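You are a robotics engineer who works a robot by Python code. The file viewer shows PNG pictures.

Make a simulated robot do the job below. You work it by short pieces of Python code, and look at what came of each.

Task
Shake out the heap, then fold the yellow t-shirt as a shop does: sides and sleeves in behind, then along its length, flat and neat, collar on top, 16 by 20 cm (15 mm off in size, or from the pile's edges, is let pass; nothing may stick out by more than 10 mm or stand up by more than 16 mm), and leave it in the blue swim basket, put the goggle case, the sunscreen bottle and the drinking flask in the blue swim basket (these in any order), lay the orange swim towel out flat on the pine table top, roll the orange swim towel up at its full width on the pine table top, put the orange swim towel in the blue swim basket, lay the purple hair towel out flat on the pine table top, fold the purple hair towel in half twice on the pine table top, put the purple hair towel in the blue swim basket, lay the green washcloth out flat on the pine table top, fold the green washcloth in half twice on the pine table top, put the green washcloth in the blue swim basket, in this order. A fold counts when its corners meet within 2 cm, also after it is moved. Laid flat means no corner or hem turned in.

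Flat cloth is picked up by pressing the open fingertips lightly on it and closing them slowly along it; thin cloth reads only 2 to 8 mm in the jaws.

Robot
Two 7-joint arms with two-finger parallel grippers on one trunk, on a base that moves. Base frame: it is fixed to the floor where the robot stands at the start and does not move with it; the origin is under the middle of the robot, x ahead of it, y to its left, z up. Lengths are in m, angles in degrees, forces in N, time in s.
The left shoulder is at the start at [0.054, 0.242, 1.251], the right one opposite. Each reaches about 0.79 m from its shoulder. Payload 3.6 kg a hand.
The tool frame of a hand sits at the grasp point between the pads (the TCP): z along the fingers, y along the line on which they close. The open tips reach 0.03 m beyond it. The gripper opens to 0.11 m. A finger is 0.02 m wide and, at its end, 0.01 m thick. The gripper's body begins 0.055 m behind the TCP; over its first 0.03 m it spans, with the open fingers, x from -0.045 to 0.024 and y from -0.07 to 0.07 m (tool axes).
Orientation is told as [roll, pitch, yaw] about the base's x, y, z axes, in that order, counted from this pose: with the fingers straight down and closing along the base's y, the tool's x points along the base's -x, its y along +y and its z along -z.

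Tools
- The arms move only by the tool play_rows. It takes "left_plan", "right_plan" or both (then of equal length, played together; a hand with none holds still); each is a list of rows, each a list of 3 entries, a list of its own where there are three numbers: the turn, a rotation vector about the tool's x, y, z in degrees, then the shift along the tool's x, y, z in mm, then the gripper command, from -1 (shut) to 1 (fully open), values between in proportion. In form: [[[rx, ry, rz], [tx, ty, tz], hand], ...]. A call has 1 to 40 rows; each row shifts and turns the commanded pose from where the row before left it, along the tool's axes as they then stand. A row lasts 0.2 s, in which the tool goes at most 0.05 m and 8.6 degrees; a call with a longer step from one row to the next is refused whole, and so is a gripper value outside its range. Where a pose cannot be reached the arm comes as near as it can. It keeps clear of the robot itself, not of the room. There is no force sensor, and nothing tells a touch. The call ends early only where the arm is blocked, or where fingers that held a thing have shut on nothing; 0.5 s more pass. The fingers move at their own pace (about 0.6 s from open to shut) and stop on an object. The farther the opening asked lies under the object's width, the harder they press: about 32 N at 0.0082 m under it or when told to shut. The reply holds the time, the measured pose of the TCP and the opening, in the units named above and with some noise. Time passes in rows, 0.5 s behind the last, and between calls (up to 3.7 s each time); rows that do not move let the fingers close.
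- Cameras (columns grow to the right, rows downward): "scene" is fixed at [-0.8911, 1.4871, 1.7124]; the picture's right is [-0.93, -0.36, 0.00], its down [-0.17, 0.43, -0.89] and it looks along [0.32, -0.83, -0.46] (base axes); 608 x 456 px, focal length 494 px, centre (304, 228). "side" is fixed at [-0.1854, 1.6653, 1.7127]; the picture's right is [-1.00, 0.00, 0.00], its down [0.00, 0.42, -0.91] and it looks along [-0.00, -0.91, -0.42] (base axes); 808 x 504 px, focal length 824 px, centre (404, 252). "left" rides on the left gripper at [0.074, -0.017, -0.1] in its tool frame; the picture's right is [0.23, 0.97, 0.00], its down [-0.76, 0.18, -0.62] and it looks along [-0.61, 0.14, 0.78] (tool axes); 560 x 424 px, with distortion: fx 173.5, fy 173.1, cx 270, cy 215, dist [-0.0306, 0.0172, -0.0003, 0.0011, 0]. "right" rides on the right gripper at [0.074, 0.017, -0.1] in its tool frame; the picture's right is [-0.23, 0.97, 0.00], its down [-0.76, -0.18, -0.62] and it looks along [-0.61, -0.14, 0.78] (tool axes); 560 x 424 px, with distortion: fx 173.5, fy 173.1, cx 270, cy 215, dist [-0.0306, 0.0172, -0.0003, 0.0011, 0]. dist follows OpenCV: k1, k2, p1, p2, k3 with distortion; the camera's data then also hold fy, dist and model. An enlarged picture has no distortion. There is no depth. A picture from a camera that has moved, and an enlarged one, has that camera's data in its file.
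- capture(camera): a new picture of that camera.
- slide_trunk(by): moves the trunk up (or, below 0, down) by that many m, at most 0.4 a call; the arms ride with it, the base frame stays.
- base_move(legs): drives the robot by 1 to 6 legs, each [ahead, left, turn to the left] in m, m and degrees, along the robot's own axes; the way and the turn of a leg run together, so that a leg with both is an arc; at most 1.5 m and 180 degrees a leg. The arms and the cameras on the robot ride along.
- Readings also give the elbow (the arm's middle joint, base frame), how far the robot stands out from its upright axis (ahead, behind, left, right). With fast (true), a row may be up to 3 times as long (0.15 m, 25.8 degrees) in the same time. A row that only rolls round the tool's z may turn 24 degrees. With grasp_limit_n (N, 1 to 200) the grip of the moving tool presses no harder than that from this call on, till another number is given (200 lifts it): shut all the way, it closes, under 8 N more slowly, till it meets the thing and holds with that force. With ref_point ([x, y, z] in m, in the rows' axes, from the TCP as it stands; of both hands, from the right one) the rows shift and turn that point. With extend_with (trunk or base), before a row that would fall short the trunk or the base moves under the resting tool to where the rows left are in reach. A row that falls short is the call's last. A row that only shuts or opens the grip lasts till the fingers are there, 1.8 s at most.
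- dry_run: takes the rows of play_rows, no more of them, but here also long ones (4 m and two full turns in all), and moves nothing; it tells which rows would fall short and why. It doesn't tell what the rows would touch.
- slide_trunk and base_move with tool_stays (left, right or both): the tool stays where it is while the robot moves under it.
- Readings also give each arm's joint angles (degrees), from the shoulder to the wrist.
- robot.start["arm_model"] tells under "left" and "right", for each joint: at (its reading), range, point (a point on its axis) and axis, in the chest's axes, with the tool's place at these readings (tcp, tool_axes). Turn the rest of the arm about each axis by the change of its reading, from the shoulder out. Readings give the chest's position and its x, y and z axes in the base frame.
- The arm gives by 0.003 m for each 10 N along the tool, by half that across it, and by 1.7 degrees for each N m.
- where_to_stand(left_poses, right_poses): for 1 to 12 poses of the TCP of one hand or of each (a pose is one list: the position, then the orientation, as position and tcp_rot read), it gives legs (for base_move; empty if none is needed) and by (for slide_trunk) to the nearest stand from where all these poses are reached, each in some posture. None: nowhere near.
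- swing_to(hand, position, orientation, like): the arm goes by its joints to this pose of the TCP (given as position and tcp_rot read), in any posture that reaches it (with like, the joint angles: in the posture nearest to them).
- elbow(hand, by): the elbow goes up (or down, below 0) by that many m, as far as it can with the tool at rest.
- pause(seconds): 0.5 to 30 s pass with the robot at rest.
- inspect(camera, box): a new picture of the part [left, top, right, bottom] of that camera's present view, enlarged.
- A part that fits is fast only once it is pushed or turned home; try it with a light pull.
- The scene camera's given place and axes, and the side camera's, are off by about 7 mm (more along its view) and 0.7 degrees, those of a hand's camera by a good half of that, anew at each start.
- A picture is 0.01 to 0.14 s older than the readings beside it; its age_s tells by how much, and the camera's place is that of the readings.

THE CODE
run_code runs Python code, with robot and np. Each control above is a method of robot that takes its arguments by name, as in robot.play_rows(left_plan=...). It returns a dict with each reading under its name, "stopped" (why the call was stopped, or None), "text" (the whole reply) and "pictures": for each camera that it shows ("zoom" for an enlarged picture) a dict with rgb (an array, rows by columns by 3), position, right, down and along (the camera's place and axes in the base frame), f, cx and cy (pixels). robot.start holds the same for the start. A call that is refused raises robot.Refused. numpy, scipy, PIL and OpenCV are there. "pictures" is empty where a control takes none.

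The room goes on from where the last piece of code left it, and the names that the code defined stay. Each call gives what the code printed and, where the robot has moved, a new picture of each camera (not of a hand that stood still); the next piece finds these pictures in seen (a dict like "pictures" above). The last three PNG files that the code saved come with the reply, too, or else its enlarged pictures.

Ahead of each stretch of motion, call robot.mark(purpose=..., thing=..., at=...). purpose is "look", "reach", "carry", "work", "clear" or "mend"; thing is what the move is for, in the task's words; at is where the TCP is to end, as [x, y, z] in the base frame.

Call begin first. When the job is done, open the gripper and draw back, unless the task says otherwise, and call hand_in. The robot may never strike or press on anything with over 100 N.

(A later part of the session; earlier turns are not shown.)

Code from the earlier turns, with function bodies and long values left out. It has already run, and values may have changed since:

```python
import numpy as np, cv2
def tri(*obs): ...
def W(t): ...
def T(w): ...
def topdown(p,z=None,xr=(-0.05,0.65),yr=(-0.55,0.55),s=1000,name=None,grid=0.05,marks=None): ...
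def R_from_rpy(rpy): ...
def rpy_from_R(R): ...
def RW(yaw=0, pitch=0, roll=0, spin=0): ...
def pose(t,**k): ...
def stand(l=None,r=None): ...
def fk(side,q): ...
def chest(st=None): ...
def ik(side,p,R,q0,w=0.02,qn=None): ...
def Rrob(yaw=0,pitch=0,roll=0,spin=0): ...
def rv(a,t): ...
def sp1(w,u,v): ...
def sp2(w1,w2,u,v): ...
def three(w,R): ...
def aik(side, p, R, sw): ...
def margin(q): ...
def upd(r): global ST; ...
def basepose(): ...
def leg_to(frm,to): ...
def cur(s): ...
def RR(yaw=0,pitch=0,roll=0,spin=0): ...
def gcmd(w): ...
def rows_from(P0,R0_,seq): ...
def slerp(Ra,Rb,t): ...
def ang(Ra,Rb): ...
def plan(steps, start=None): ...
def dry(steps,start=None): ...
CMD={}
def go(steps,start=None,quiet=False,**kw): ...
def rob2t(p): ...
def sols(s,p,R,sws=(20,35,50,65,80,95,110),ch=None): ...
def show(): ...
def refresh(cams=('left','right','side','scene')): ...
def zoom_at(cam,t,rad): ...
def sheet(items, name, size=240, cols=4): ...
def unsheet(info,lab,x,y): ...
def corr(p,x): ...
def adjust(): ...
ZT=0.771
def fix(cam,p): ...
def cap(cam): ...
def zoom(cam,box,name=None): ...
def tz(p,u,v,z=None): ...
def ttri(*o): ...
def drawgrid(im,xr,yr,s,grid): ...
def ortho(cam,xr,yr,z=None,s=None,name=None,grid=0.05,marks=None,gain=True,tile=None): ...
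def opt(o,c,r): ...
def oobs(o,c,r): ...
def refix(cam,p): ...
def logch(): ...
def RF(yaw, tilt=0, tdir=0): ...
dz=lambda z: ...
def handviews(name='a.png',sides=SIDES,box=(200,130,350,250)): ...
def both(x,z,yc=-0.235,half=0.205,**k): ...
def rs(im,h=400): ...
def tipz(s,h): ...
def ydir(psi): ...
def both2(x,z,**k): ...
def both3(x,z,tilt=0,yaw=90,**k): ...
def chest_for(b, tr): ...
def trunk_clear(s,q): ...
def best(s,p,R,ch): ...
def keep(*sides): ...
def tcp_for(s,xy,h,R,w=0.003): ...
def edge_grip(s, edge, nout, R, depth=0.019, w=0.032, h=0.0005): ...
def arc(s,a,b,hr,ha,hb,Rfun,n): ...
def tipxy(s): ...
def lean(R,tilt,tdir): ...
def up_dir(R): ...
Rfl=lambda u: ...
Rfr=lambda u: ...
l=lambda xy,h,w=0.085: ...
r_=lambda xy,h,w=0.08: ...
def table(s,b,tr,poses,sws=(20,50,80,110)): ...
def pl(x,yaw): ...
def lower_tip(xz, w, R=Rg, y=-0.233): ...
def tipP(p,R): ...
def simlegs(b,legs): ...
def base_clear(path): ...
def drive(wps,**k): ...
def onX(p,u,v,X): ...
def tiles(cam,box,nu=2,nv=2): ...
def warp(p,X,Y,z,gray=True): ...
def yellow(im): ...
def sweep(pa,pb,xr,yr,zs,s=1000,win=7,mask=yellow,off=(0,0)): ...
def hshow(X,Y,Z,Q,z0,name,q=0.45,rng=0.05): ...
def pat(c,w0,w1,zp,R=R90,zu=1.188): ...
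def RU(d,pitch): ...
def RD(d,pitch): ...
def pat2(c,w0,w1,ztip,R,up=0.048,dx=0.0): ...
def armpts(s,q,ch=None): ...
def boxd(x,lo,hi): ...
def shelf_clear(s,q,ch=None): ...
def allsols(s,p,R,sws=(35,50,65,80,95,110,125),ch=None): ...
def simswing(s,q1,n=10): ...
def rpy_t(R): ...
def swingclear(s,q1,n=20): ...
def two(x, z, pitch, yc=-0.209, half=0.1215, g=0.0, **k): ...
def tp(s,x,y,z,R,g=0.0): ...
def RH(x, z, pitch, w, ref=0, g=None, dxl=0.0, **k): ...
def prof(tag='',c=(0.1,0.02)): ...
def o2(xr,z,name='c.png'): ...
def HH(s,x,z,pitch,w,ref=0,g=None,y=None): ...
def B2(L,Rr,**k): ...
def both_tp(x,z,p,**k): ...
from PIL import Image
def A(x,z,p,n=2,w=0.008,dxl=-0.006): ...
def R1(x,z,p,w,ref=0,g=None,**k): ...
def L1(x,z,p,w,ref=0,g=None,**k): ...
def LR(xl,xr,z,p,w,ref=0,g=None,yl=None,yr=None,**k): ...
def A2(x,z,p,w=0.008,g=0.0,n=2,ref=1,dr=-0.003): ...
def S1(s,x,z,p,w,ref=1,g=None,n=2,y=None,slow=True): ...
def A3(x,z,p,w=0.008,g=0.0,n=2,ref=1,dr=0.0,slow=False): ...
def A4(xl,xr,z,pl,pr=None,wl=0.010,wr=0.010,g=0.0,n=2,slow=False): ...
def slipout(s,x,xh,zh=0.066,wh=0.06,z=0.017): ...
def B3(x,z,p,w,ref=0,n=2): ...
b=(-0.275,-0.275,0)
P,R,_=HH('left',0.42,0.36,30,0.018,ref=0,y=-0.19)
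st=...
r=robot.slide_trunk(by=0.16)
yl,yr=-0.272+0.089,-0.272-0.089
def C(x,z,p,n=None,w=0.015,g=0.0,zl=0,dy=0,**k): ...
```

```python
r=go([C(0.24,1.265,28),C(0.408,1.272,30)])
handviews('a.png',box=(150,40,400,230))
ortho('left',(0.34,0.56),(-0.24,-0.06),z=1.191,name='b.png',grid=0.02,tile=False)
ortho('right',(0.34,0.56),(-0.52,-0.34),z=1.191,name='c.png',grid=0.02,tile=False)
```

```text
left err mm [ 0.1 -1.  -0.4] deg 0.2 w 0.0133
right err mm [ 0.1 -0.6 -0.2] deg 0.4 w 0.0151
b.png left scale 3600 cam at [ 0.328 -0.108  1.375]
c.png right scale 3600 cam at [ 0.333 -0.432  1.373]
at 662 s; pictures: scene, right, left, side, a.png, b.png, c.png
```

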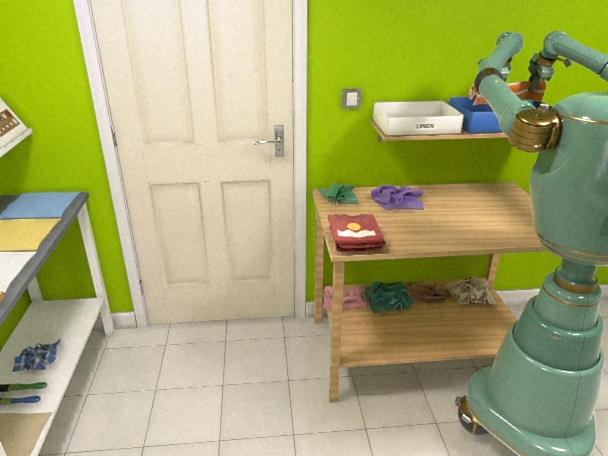

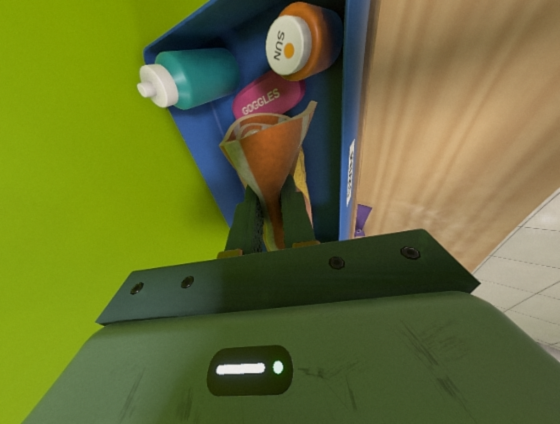

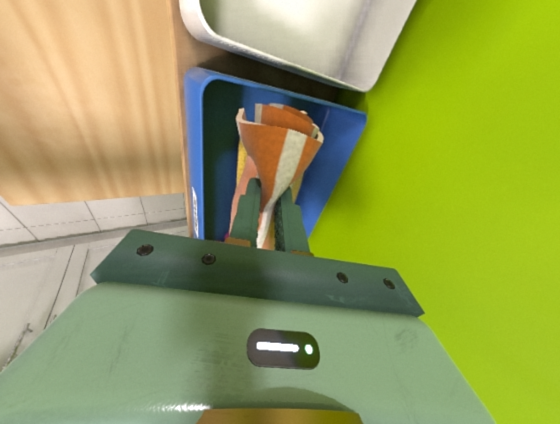

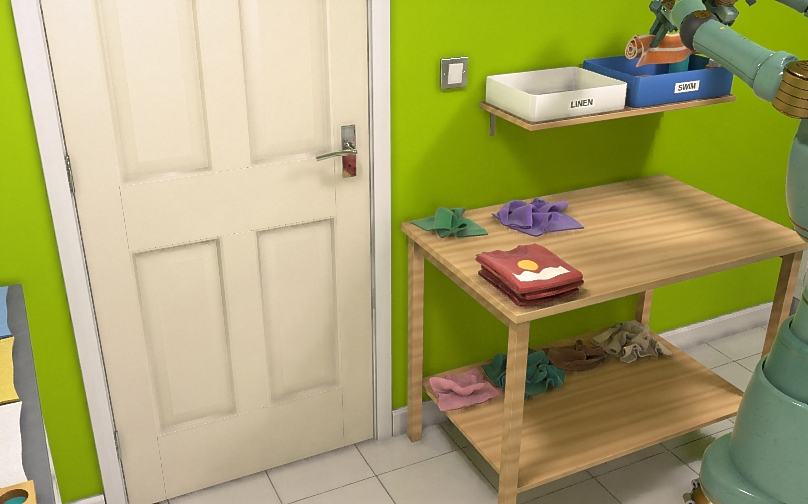

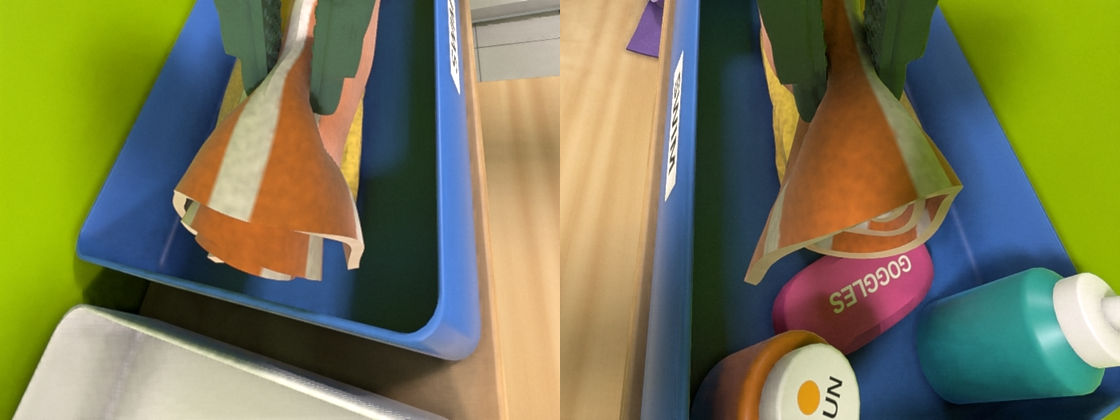

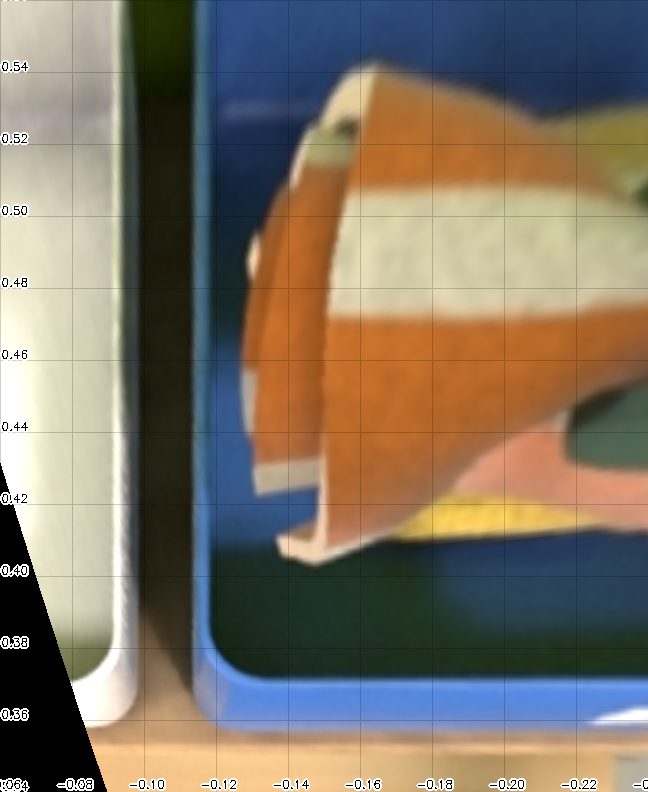

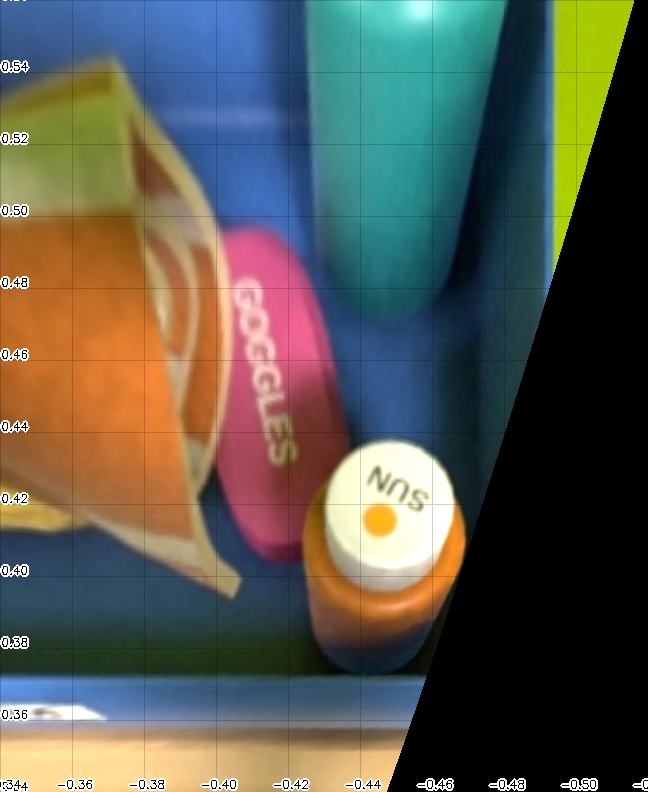

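```python
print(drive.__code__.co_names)
def Cr(xr,z,p,w,g=None,n=None,**k):  # rear pad tip
    d=dict(left=HH('left',xr,z-ZT,p,w,ref=-1,g=g,y=yl),right=HH('right',xr,z-ZT,p,w,ref=-1,g=g,y=yr),**k)
    if n: d['n']=n
    return d
for p in (16,18,20,22,24):
    print(p,end=' ')
    r=dry([C(0.42,1.21,26),C(0.42,1.16,p+2),Cr(0.413,1.133,p,0.015,g=0.0),Cr(0.413,1.133,p,0.055,n=3)])
```

```text
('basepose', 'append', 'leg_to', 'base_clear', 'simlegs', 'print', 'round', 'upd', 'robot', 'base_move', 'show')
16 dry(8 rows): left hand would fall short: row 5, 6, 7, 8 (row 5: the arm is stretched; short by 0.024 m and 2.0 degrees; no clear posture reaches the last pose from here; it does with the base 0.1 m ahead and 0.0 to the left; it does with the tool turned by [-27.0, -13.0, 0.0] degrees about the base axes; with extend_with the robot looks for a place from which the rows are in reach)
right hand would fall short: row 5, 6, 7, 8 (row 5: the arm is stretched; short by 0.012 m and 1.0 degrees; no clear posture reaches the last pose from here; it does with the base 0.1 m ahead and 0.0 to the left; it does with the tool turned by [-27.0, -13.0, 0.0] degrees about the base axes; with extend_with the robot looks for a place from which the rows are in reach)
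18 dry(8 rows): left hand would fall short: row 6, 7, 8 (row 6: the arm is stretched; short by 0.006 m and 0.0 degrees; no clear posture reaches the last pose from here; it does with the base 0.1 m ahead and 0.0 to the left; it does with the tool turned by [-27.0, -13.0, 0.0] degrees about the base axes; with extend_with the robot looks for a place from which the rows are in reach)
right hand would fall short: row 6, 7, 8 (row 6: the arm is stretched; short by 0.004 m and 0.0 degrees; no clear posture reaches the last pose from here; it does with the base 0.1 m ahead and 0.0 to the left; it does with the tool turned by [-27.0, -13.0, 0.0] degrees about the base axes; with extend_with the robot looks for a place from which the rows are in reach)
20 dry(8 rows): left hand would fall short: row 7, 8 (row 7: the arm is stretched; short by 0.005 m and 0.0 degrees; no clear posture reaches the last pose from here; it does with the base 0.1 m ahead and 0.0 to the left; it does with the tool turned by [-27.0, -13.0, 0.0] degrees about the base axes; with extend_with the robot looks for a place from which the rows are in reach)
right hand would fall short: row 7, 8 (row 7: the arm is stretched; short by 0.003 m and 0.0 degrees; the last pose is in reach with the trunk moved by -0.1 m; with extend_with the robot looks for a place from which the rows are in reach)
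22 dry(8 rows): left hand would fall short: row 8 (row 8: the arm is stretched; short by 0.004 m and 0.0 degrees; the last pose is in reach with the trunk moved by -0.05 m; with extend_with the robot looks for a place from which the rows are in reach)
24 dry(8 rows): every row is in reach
at 662 s; pictures: scene, side
```

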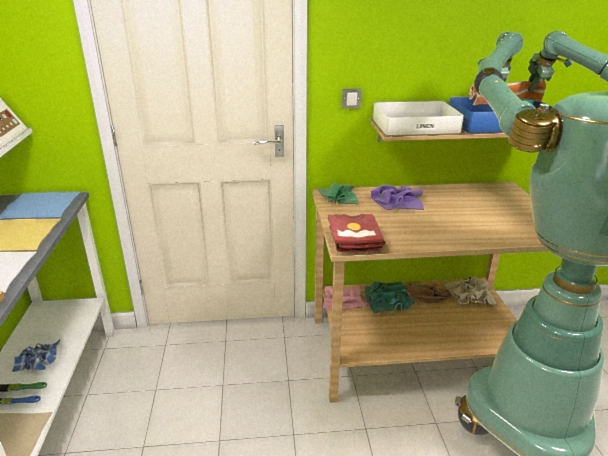

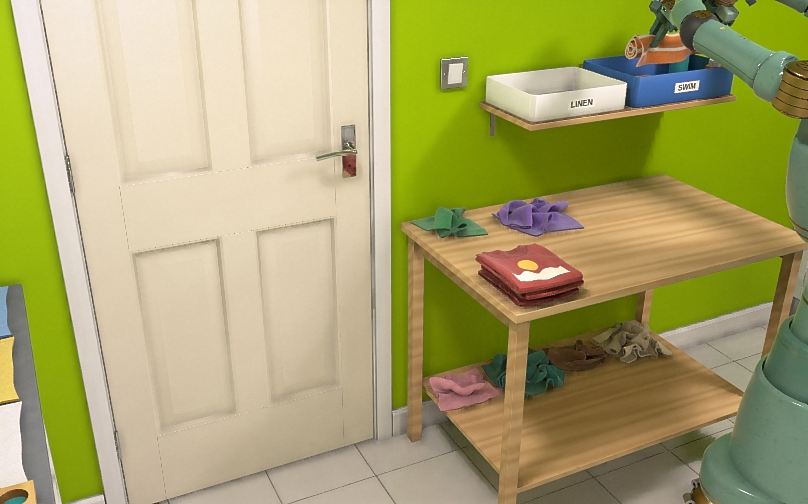

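```python
drive([[-0.250,-0.272,0]])
for s in ('left','right'): CMD[s]=cur(s)
yl,yr=-0.277+0.088,-0.277-0.088
r=dry([C(0.424,1.21,24),C(0.424,1.16,19),Cr(0.410,1.133,18,0.015,g=0.0),Cr(0.410,1.133,18,0.055,n=3)])
r=go([C(0.424,1.235,26,n=3),C(0.425,1.185,21,n=4)])
handviews('a.png',box=(150,40,400,230))
```

```text
clearance 0.025
t 662.7 base [-0.2509 -0.2743 -0.15  ] chest [-0.2261 -0.2715  1.2982] pitch 3.8 [-0.412, 0.351]
left [ 0.4149 -0.187   1.3016] z [ 0.5   0.   -0.87] y [0.87 0.   0.5 ] w 0.0133 q [ 106.    6.  -76.   47.  102. -104.  -18.] elb [ 0.1  -0.03  1.37]
right [ 0.4146 -0.3648  1.2965] z [ 0.5   0.   -0.87] y [-0.87  0.   -0.5 ] w 0.0151 q [ 106.    8.  -77.   49.  102. -104.  -18.] elb [ 0.1  -0.53  1.37]
dry(8 rows): every row is in reach
left err mm [ 0.8 -0.4 -0.8] deg 0.2 w 0.0133
right err mm [ 0.8 -0.5 -0.6] deg 0.1 w 0.0151
at 665 s; pictures: scene, right, left, side, a.png
```

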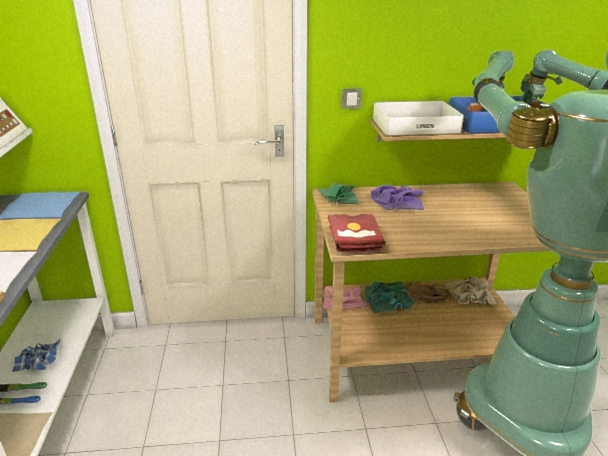

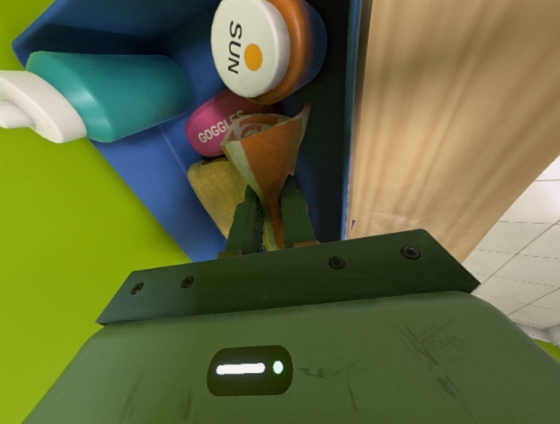

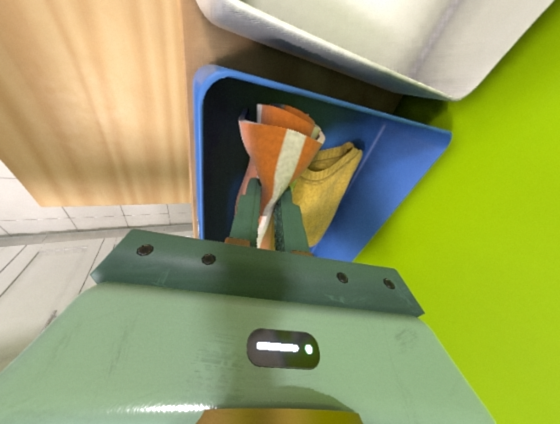

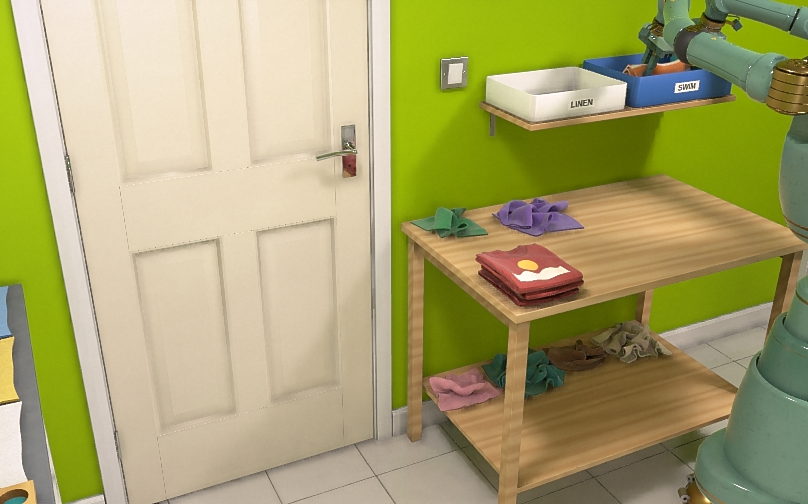

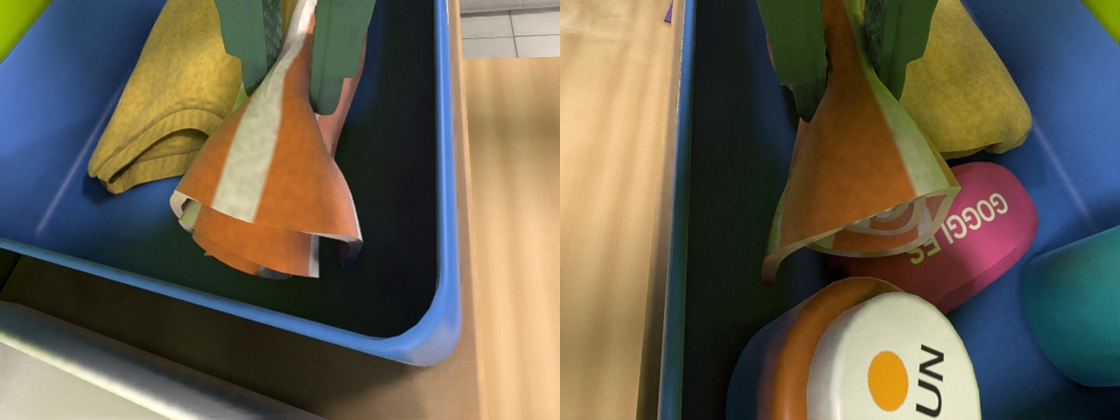

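```python
r=go([C(0.428,1.160,20,n=2),Cr(0.408,1.132,18,0.015,g=0.0,n=4)],start=keep())
robot.mark(purpose='clear',thing='orange swim towel',at=list(map(float,W([0.41,-0.277,1.27]))))
r=go([Cr(0.408,1.132,18,0.058,n=5,slow=True)],start=keep())
handviews('a.png',box=(150,40,400,230))
```

```text
left err mm [ 0.7 -0.3  0.9] deg 0.2 w 0.013
right err mm [ 0.1 -0.3  1. ] deg 0.4 w 0.0151
left err mm [ 0.6 -0.2 -0.3] deg 0.3 w 0.058
right err mm [0.1 0.1 0.1] deg 0.3 w 0.058
at 668 s; pictures: scene, right, left, side, a.png
```

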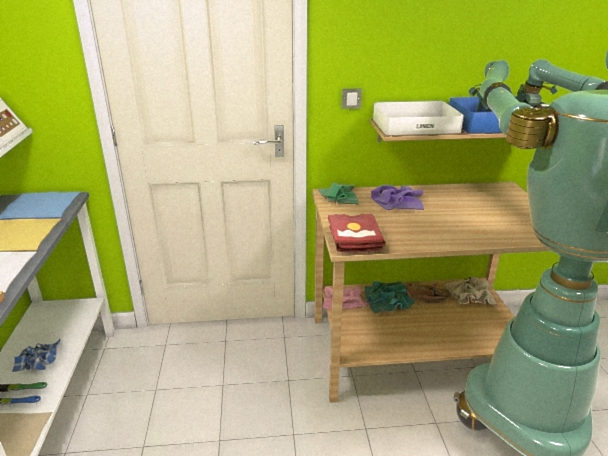

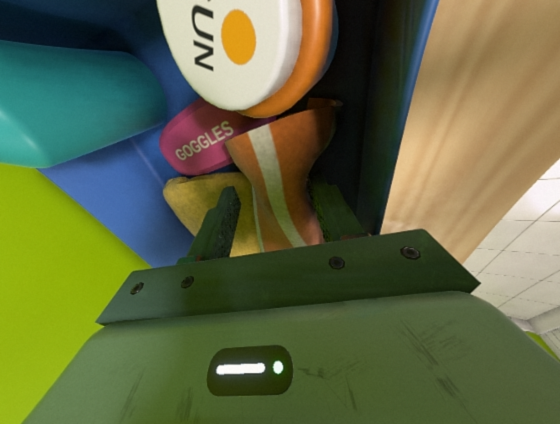

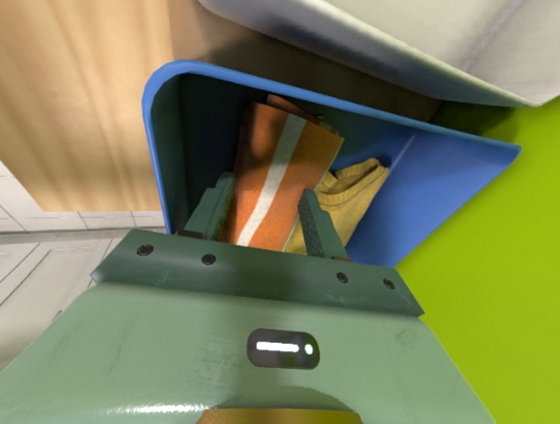

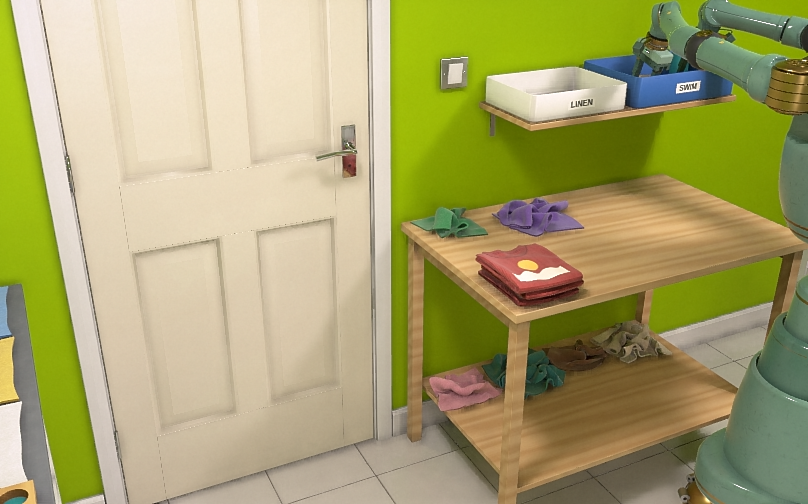

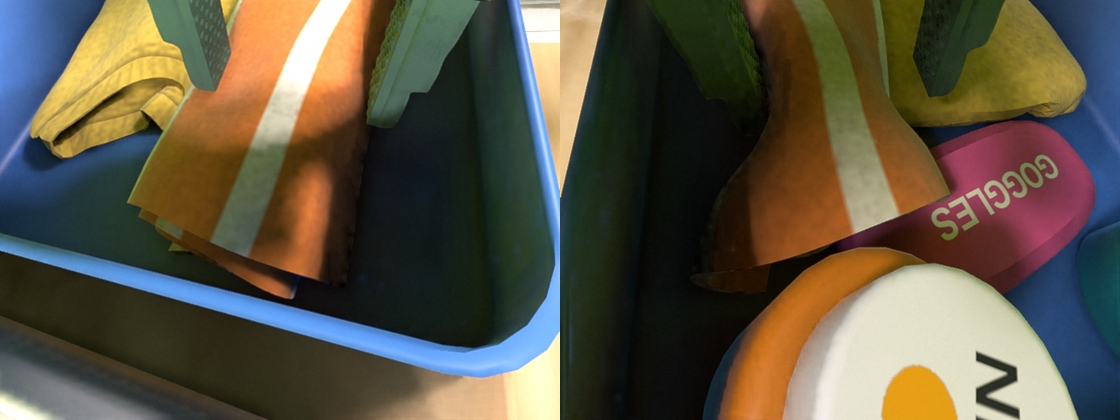

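```python
r=go([Cr(0.394,1.172,19,0.062,n=3),Cr(0.378,1.235,24,0.07,n=3),Cr(0.375,1.29,28,0.07,n=2)],start=keep())
refresh()
ortho('left',(0.35,0.64),(-0.32,-0.10),z=1.135,name='b.png',grid=0.02)
ortho('right',(0.35,0.64),(-0.50,-0.28),z=1.135,name='c.png',grid=0.02)
```

```text
left err mm [ 0.3 -0.3 -0.3] deg 0.2 w 0.0698
right err mm [0.1 0.4 0.2] deg 0.2 w 0.0698
b.png left scale 2700 cam at [ 0.33  -0.114  1.412]
c.png right scale 2700 cam at [ 0.335 -0.435  1.411]
at 671 s; pictures: scene, right, left, side, b.png, c.png
```

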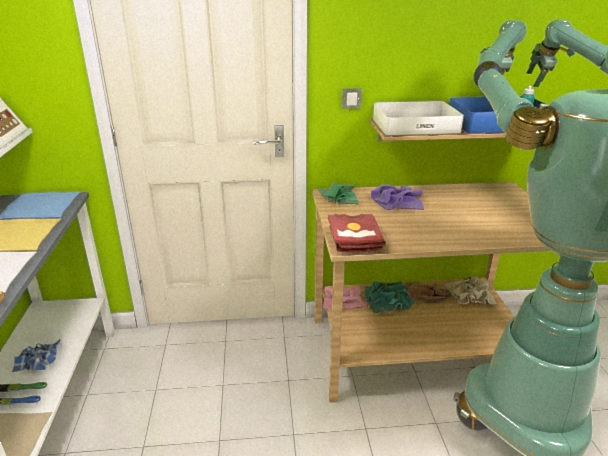

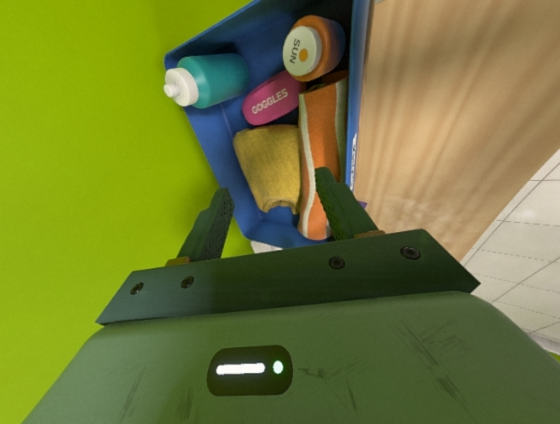

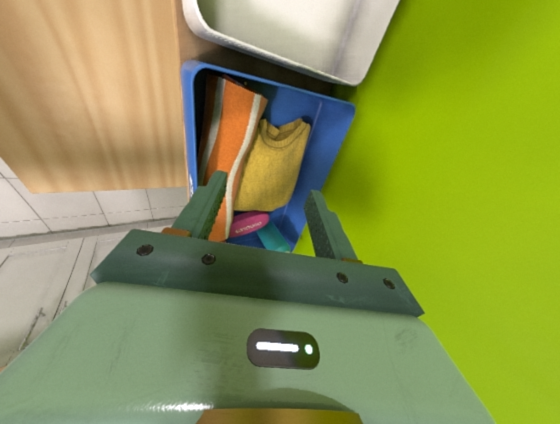

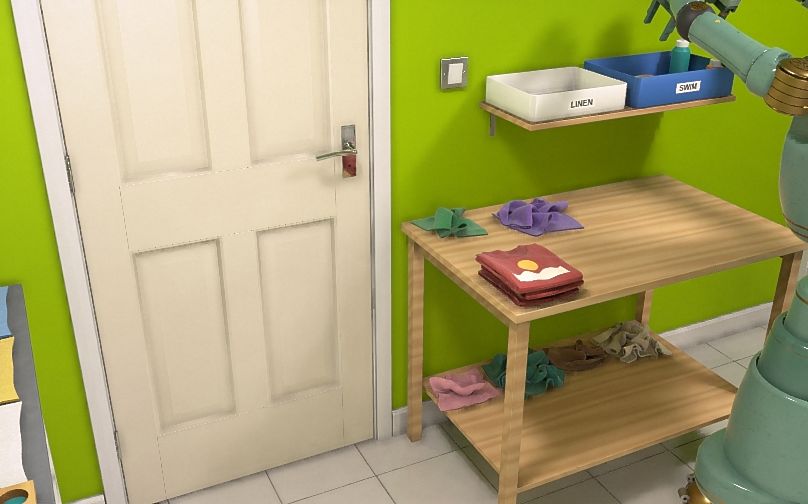

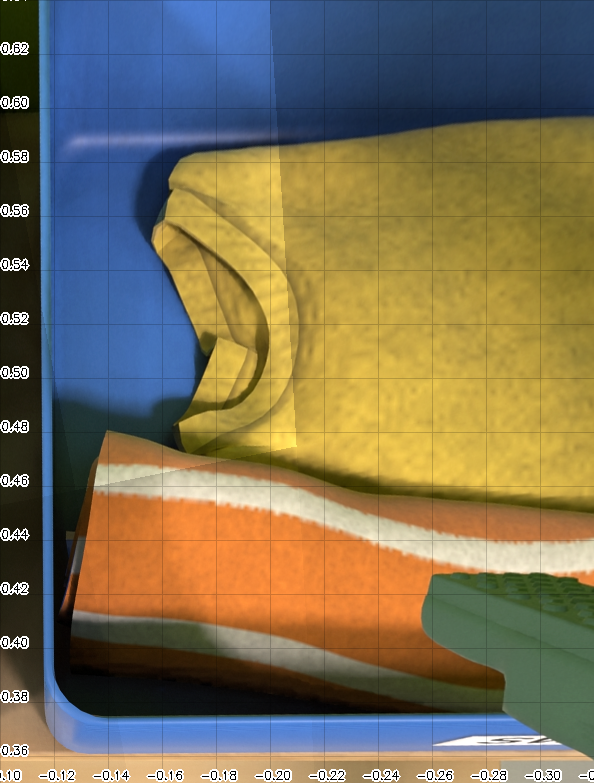

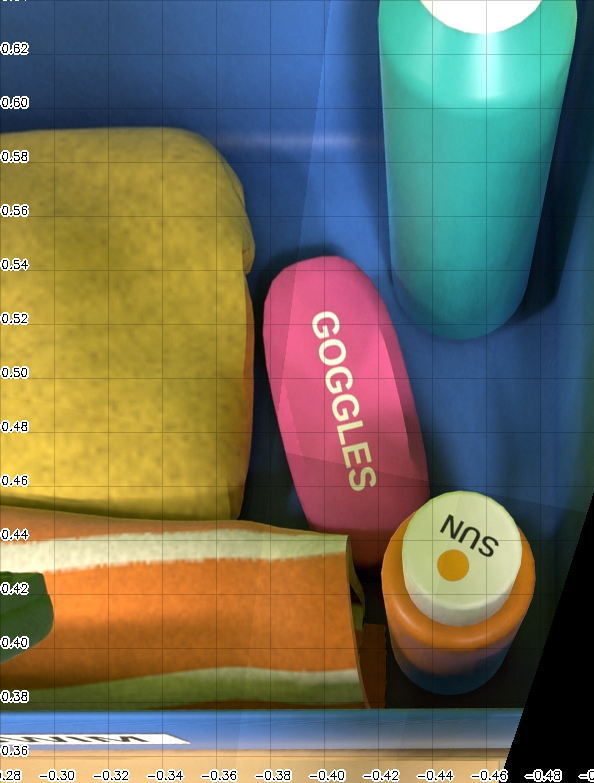

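```python
a=robot.inspect(camera='side',box=[480,180,600,255])['pictures']['zoom']['rgb']
b=robot.inspect(camera='scene',box=[355,165,440,229])['pictures']['zoom']['rgb']
Image.fromarray(a).save('a.png');Image.fromarray(b).save('b.png')
ortho('side',(0.28,0.66),(-0.08,0.52),z=ZT+0.003,name='c.png',grid=0.05)
```

```text
c.png side scale 1600 cam at [-1.401  1.478  1.715]
at 671 s; pictures: a.png, b.png, c.png
```

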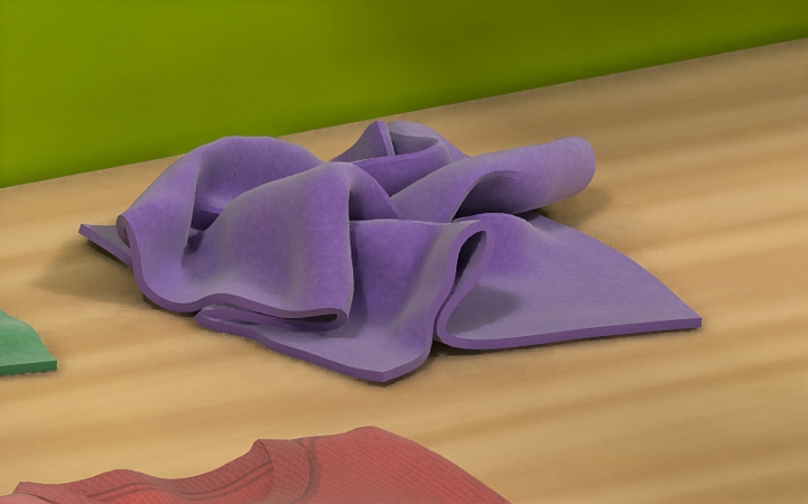

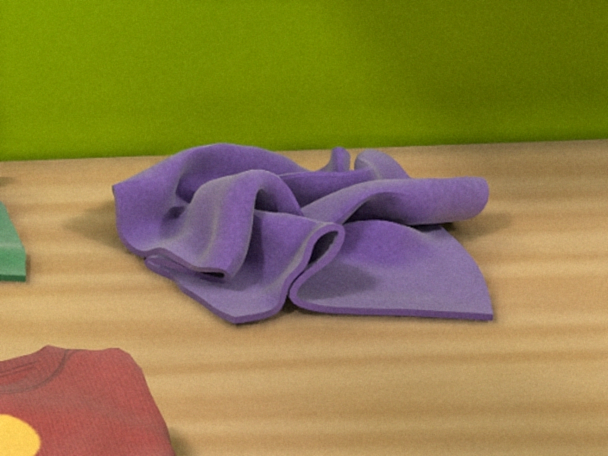

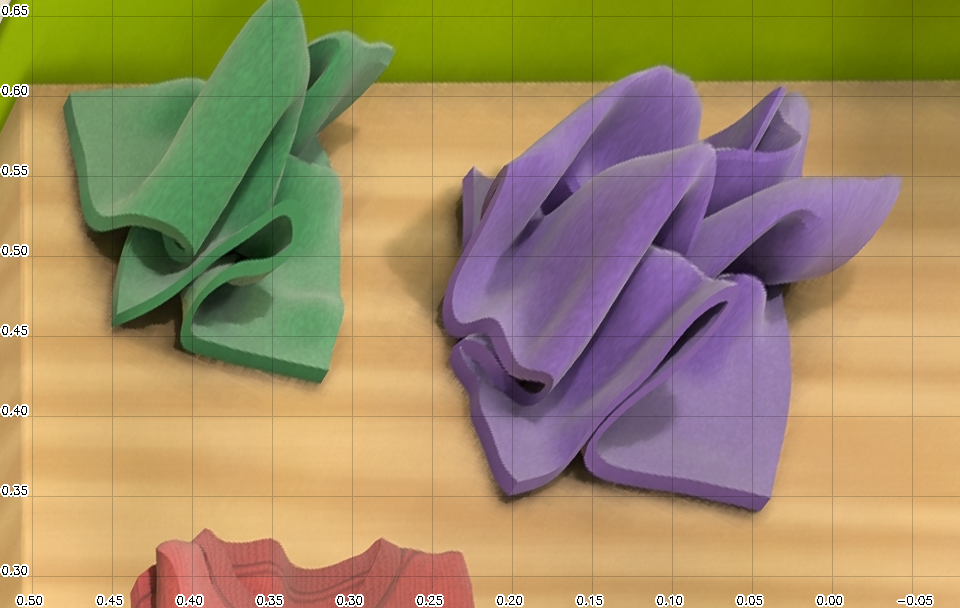

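```python
def ok(s,P,R,ch):
    try: q=best(s,P,R,ch)
    except Exception as e: q=None
    return q
for tr in (1.04,1.08,1.137):
    ch=chest_for((-0.256,0.125,0),tr)
    for p in (0,4,8):
        a=ok('right',*HH('right',0.386,0.0005,p,0.004,ref=1,y=0.058)[:2],ch)
        b_=ok('left',*HH('left',0.391,0.0005,p,0.004,ref=1,y=0.195)[:2],ch)
        print(tr,p,None if a is None else (a[1],np.round(a[3])),None if b_ is None else (b_[1],np.round(b_[3])))
print(HH('left',0.2,0.0,0,0.004,ref=0,y=0.0)[1], RF(-90), RF(0))
```

```text
1.04 0 (34, array([ 100.,   11.,  -85.,   62.,  117., -109.,   -4.])) (34, array([ 101.,   11.,  -85.,   61.,  117., -109.,   -5.]))
1.04 4 (36, array([  99.,   13.,  -85.,   68.,  112., -106.,   -2.])) (36, array([ 100.,   13.,  -85.,   67.,  113., -107.,   -3.]))
1.04 8 (38, array([  99.,   15.,  -85.,   74.,  107., -104.,    1.])) (38, array([  99.,   15.,  -85.,   72.,  108., -104.,   -0.]))
1.08 0 (30, array([  95.,    7.,  -88.,   53.,  113., -102.,  -13.])) (30, array([  95.,    7.,  -88.,   51.,  114., -102.,  -14.]))
1.08 4 (33, array([ 94.,  10., -88.,  60., 108., -99.,  -9.])) (33, array([ 95.,  10., -88.,  58., 109., -99., -11.]))
1.08 8 (35, array([ 94.,  12., -88.,  66., 103., -97.,  -6.])) (35, array([ 94.,  12., -88.,  65., 104., -97.,  -7.]))
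1.137 0 (19, array([ 83.,  -4., -77.,  28.,  98., -97., -29.])) (18, array([ 84.,  -5., -76.,  25.,  99., -97., -31.]))
1.137 4 (25, array([ 82.,   2., -77.,  41.,  94., -96., -22.])) (25, array([ 87.,   2., -91.,  39., 106., -90., -25.]))
1.137 8 (29, array([ 86.,   6., -91.,  50.,  99., -86., -18.])) (29, array([ 87.,   6., -91.,  49., 100., -87., -19.]))
[[-0.  1.  0.]
 [ 1.  0.  0.]
 [ 0.  0. -1.]] [[-0.  1.  0.]
 [ 1.  0.  0.]
 [ 0.  0. -1.]] [[-1.  0.  0.]
 [-0.  1.  0.]
 [ 0.  0. -1.]]
at 671 s; pictures: none, as the robot has not moved
```

```python
robot.mark(purpose='reach',thing='purple hair towel',at=list(map(float,W([0.385,0.126,ZT+0.03]))))
yl,yr=-0.274+0.069,-0.274-0.069
r=go([C(0.25,1.27,20,w=0.05,g=None),C(0.235,1.12,6,w=0.05,g=None)])
drive([[-0.257,0.125,0]])
r=robot.slide_trunk(by=-0.20); upd(r); print(r['stopped'])
for s in ('left','right'): CMD[s]=cur(s)
show(); refresh()
ortho('left',(0.30,0.48),(0.12,0.28),z=ZT+0.004,name='a.png',grid=0.02)
ortho('right',(0.30,0.48),(-0.02,0.14),z=ZT+0.004,name='b.png',grid=0.02)
```

```text
left err mm [-0.2 -0.1 -0.1] deg 0.3 w 0.05
right err mm [ 1.5 -0.4 -0.8] deg 0.1 w 0.0497
clearance 0.026
t 677.0 base [-0.2566  0.14   -0.35  ] chest [-0.2317  0.1367  1.2996] pitch 3.8 [-0.413, 0.35]
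left [0.2256 0.2029 1.1534] z [ 0.11  0.   -0.99] y [ 0.99 -0.    0.11] w 0.05 q [  97.   22.  -86.   94.  125. -113.   19.] elb [0.09 0.47 1.32]
right [0.2269 0.0647 1.1471] z [ 0.1   0.   -0.99] y [-0.99  0.   -0.1 ] w 0.0497 q [  98.   22.  -88.   93.  124. -111.   17.] elb [ 0.09 -0.2   1.32]
None
t 680.1 base [-0.2566  0.14   -0.35  ] chest [-0.1699  0.137   1.0988] pitch 13.7 [-0.213, 0.55]
left [0.2256 0.2041 0.9541] z [ 0.11  0.   -0.99] y [ 0.99 -0.    0.11] w 0.05 q [ 117.   25.  -96.  108.  127. -103.   25.] elb [0.14 0.49 1.16]
right [0.2276 0.0656 0.9482] z [ 0.11  0.   -0.99] y [-0.99  0.   -0.11] w 0.0497 q [ 116.   26.  -96.  108.  126. -102.   24.] elb [ 0.14 -0.22  1.15]
a.png left scale 4400 cam at [0.198 0.28  1.047]
b.png right scale 4400 cam at [ 0.203 -0.005  1.044]
at 680 s; pictures: scene, right, left, side, a.png, b.png
```

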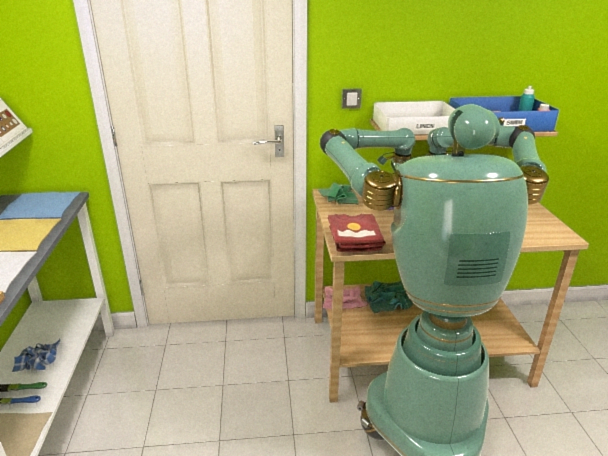

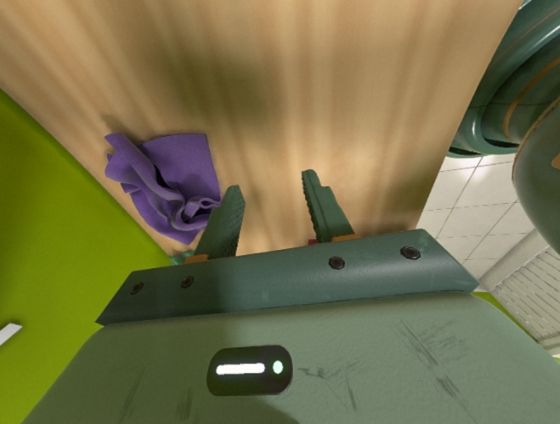

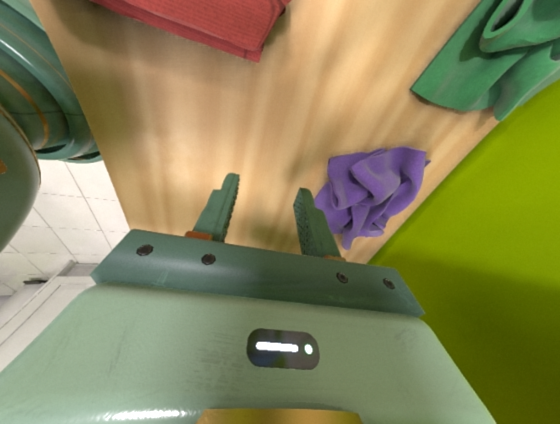

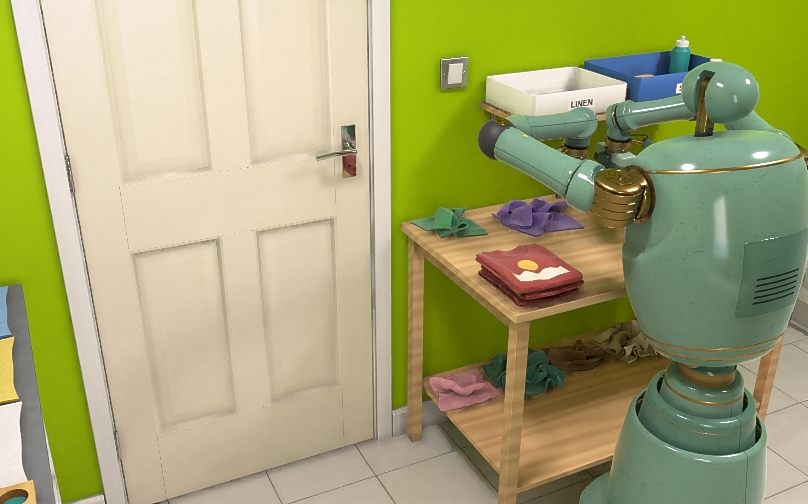

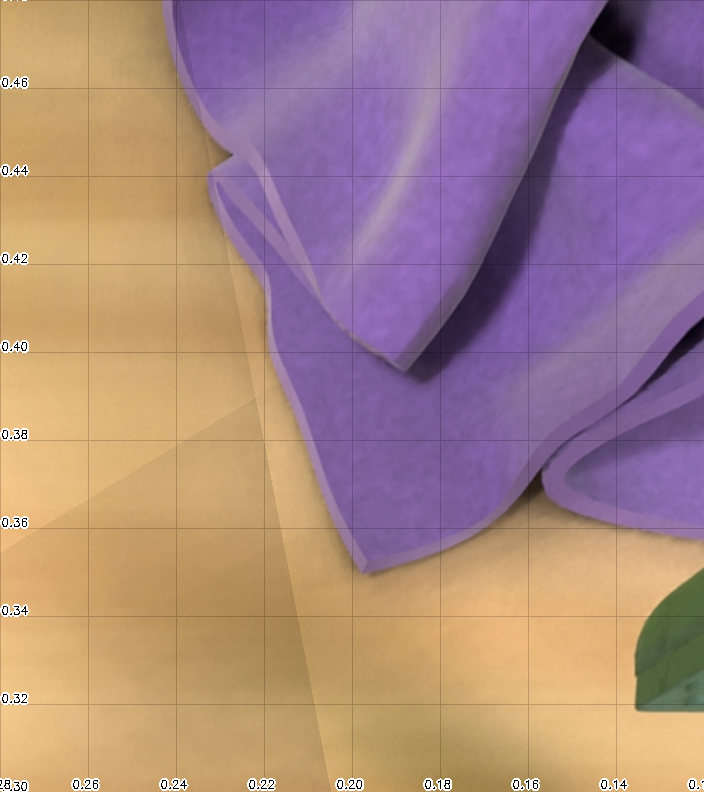

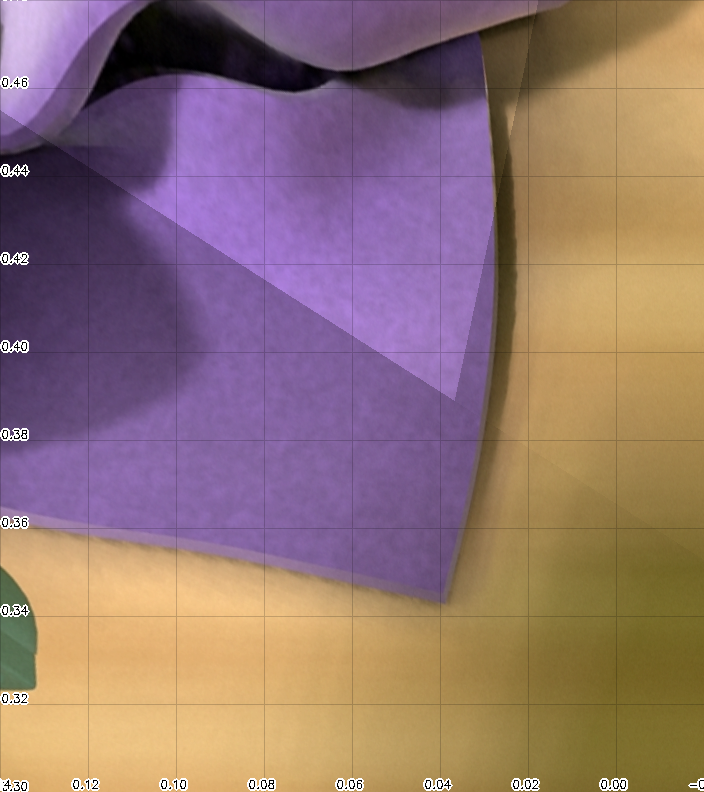

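```python
def dirv(a): return np.array([np.cos(np.radians(a)),np.sin(np.radians(a))])
RL,RR_=RF(-100),RF(81)
eL=np.array([0.393,0.174])-0.038*dirv(-10); eR=np.array([0.385,0.054])-0.039*dirv(-9)
oL,sL=edge_grip('left',eL,-dirv(-10),RL,depth=0.038,w=0.05,h=0.0005)
oR,sR=edge_grip('right',eR,-dirv(-9),RR_,depth=0.039,w=0.05,h=0.0005)
print(oL,sL,oR,sR)
up=np.array([0,0,1.0]); ex=np.array([1.0,0,0])
st=[dict(left=(oL+0.045*up-0.085*ex,RL,0.05),right=(oR+0.045*up-0.085*ex,RR_,0.05)),
    dict(left=(oL+0.018*up-0.02*ex,RL,0.05),right=(oR+0.018*up-0.02*ex,RR_,0.05),n=3),
    dict(left=(oL,RL,0.05),right=(oR,RR_,0.05),n=2),dict(left=(sL,RL,0.0),right=(sR,RR_,0.0),n=8,slow=True)]
dry(st)
r=go(st[:1]); show()
```

```text
[0.3684 0.1783 0.8049] [0.3915 0.1743 0.8049] [0.3603 0.0579 0.7995] [0.3835 0.0542 0.7995]
dry(17 rows): every row is in reach
left err mm [ 1.5 -1.3 -0.8] deg 0.4 w 0.05
right err mm [-0.2 -0.4 -1.2] deg 0.2 w 0.0497
t 682.0 base [-0.2566  0.14   -0.35  ] chest [-0.1695  0.137   1.099 ] pitch 13.8 [-0.213, 0.55]
left [0.2849 0.1771 0.8491] z [-0. -0. -1.] y [ 0.99 -0.17 -0.  ] w 0.05 q [ 100.   16.  -95.   85.  118. -100.    1.] elb [0.16 0.44 1.07]
right [0.2751 0.0575 0.8433] z [ 0.  0. -1.] y [-0.99  0.16  0.  ] w 0.0497 q [102.  22. -99.  92. 118. -96.  18.] elb [ 0.15 -0.2   1.08]
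at 682 s; pictures: scene, right, left, side
```

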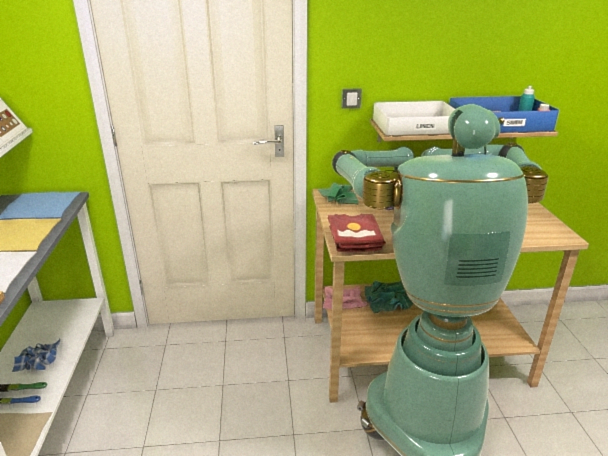

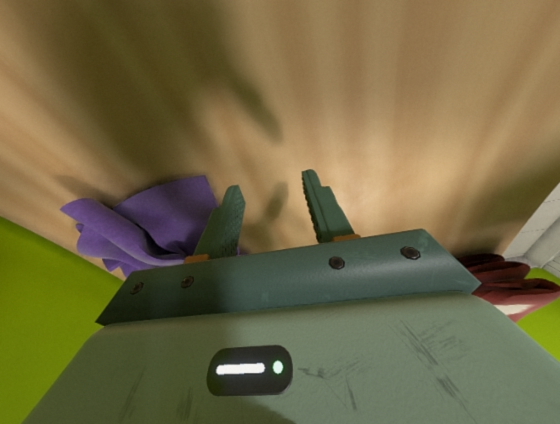

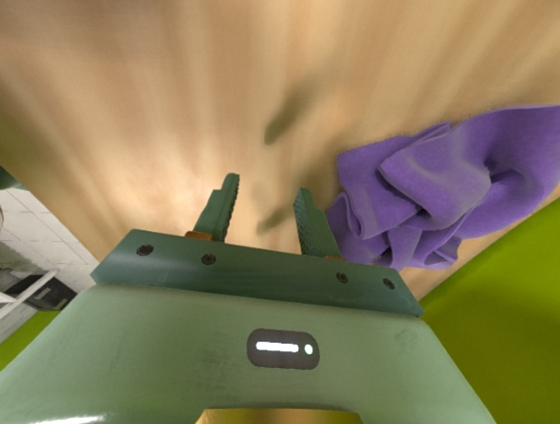

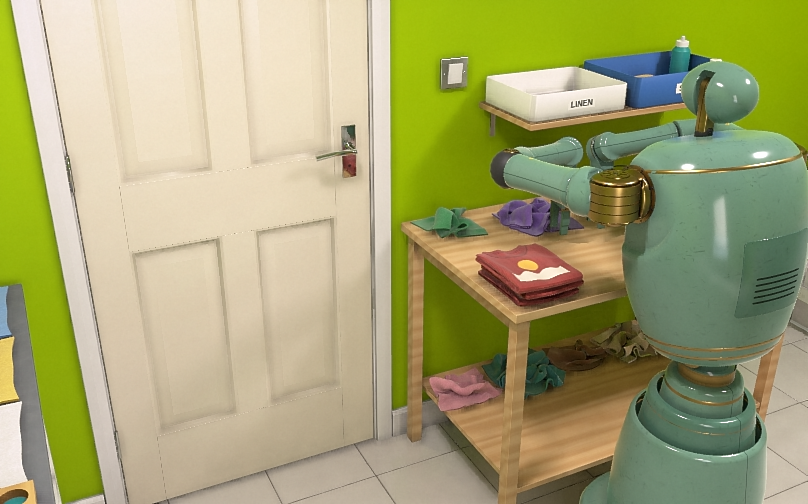

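```python
r=go([dict(left=(oL+0.022*up-0.03*ex,RL,0.05),right=(oR+0.022*up-0.03*ex,RR_,0.05),n=2),dict(left=(oL+0.016*up-0.002*ex,RL,0.05),right=(oR+0.016*up-0.002*ex,RR_,0.05),n=2)])
handviews('a.png',box=(190,90,370,225))
ortho('left',(0.32,0.44),(0.13,0.25),z=ZT+0.004,name='b.png',grid=0.01)
zoom('side',[500,110,640,240],'c.png')
```

```text
left err mm [-0.3  0.4 -0.7] deg 0.3 w 0.05
right err mm [-1.4  0.2  0.4] deg 0.3 w 0.0497
b.png left scale 6600 cam at [0.362 0.257 0.916]
at 684 s; pictures: scene, right, left, side, a.png, b.png, c.png
```

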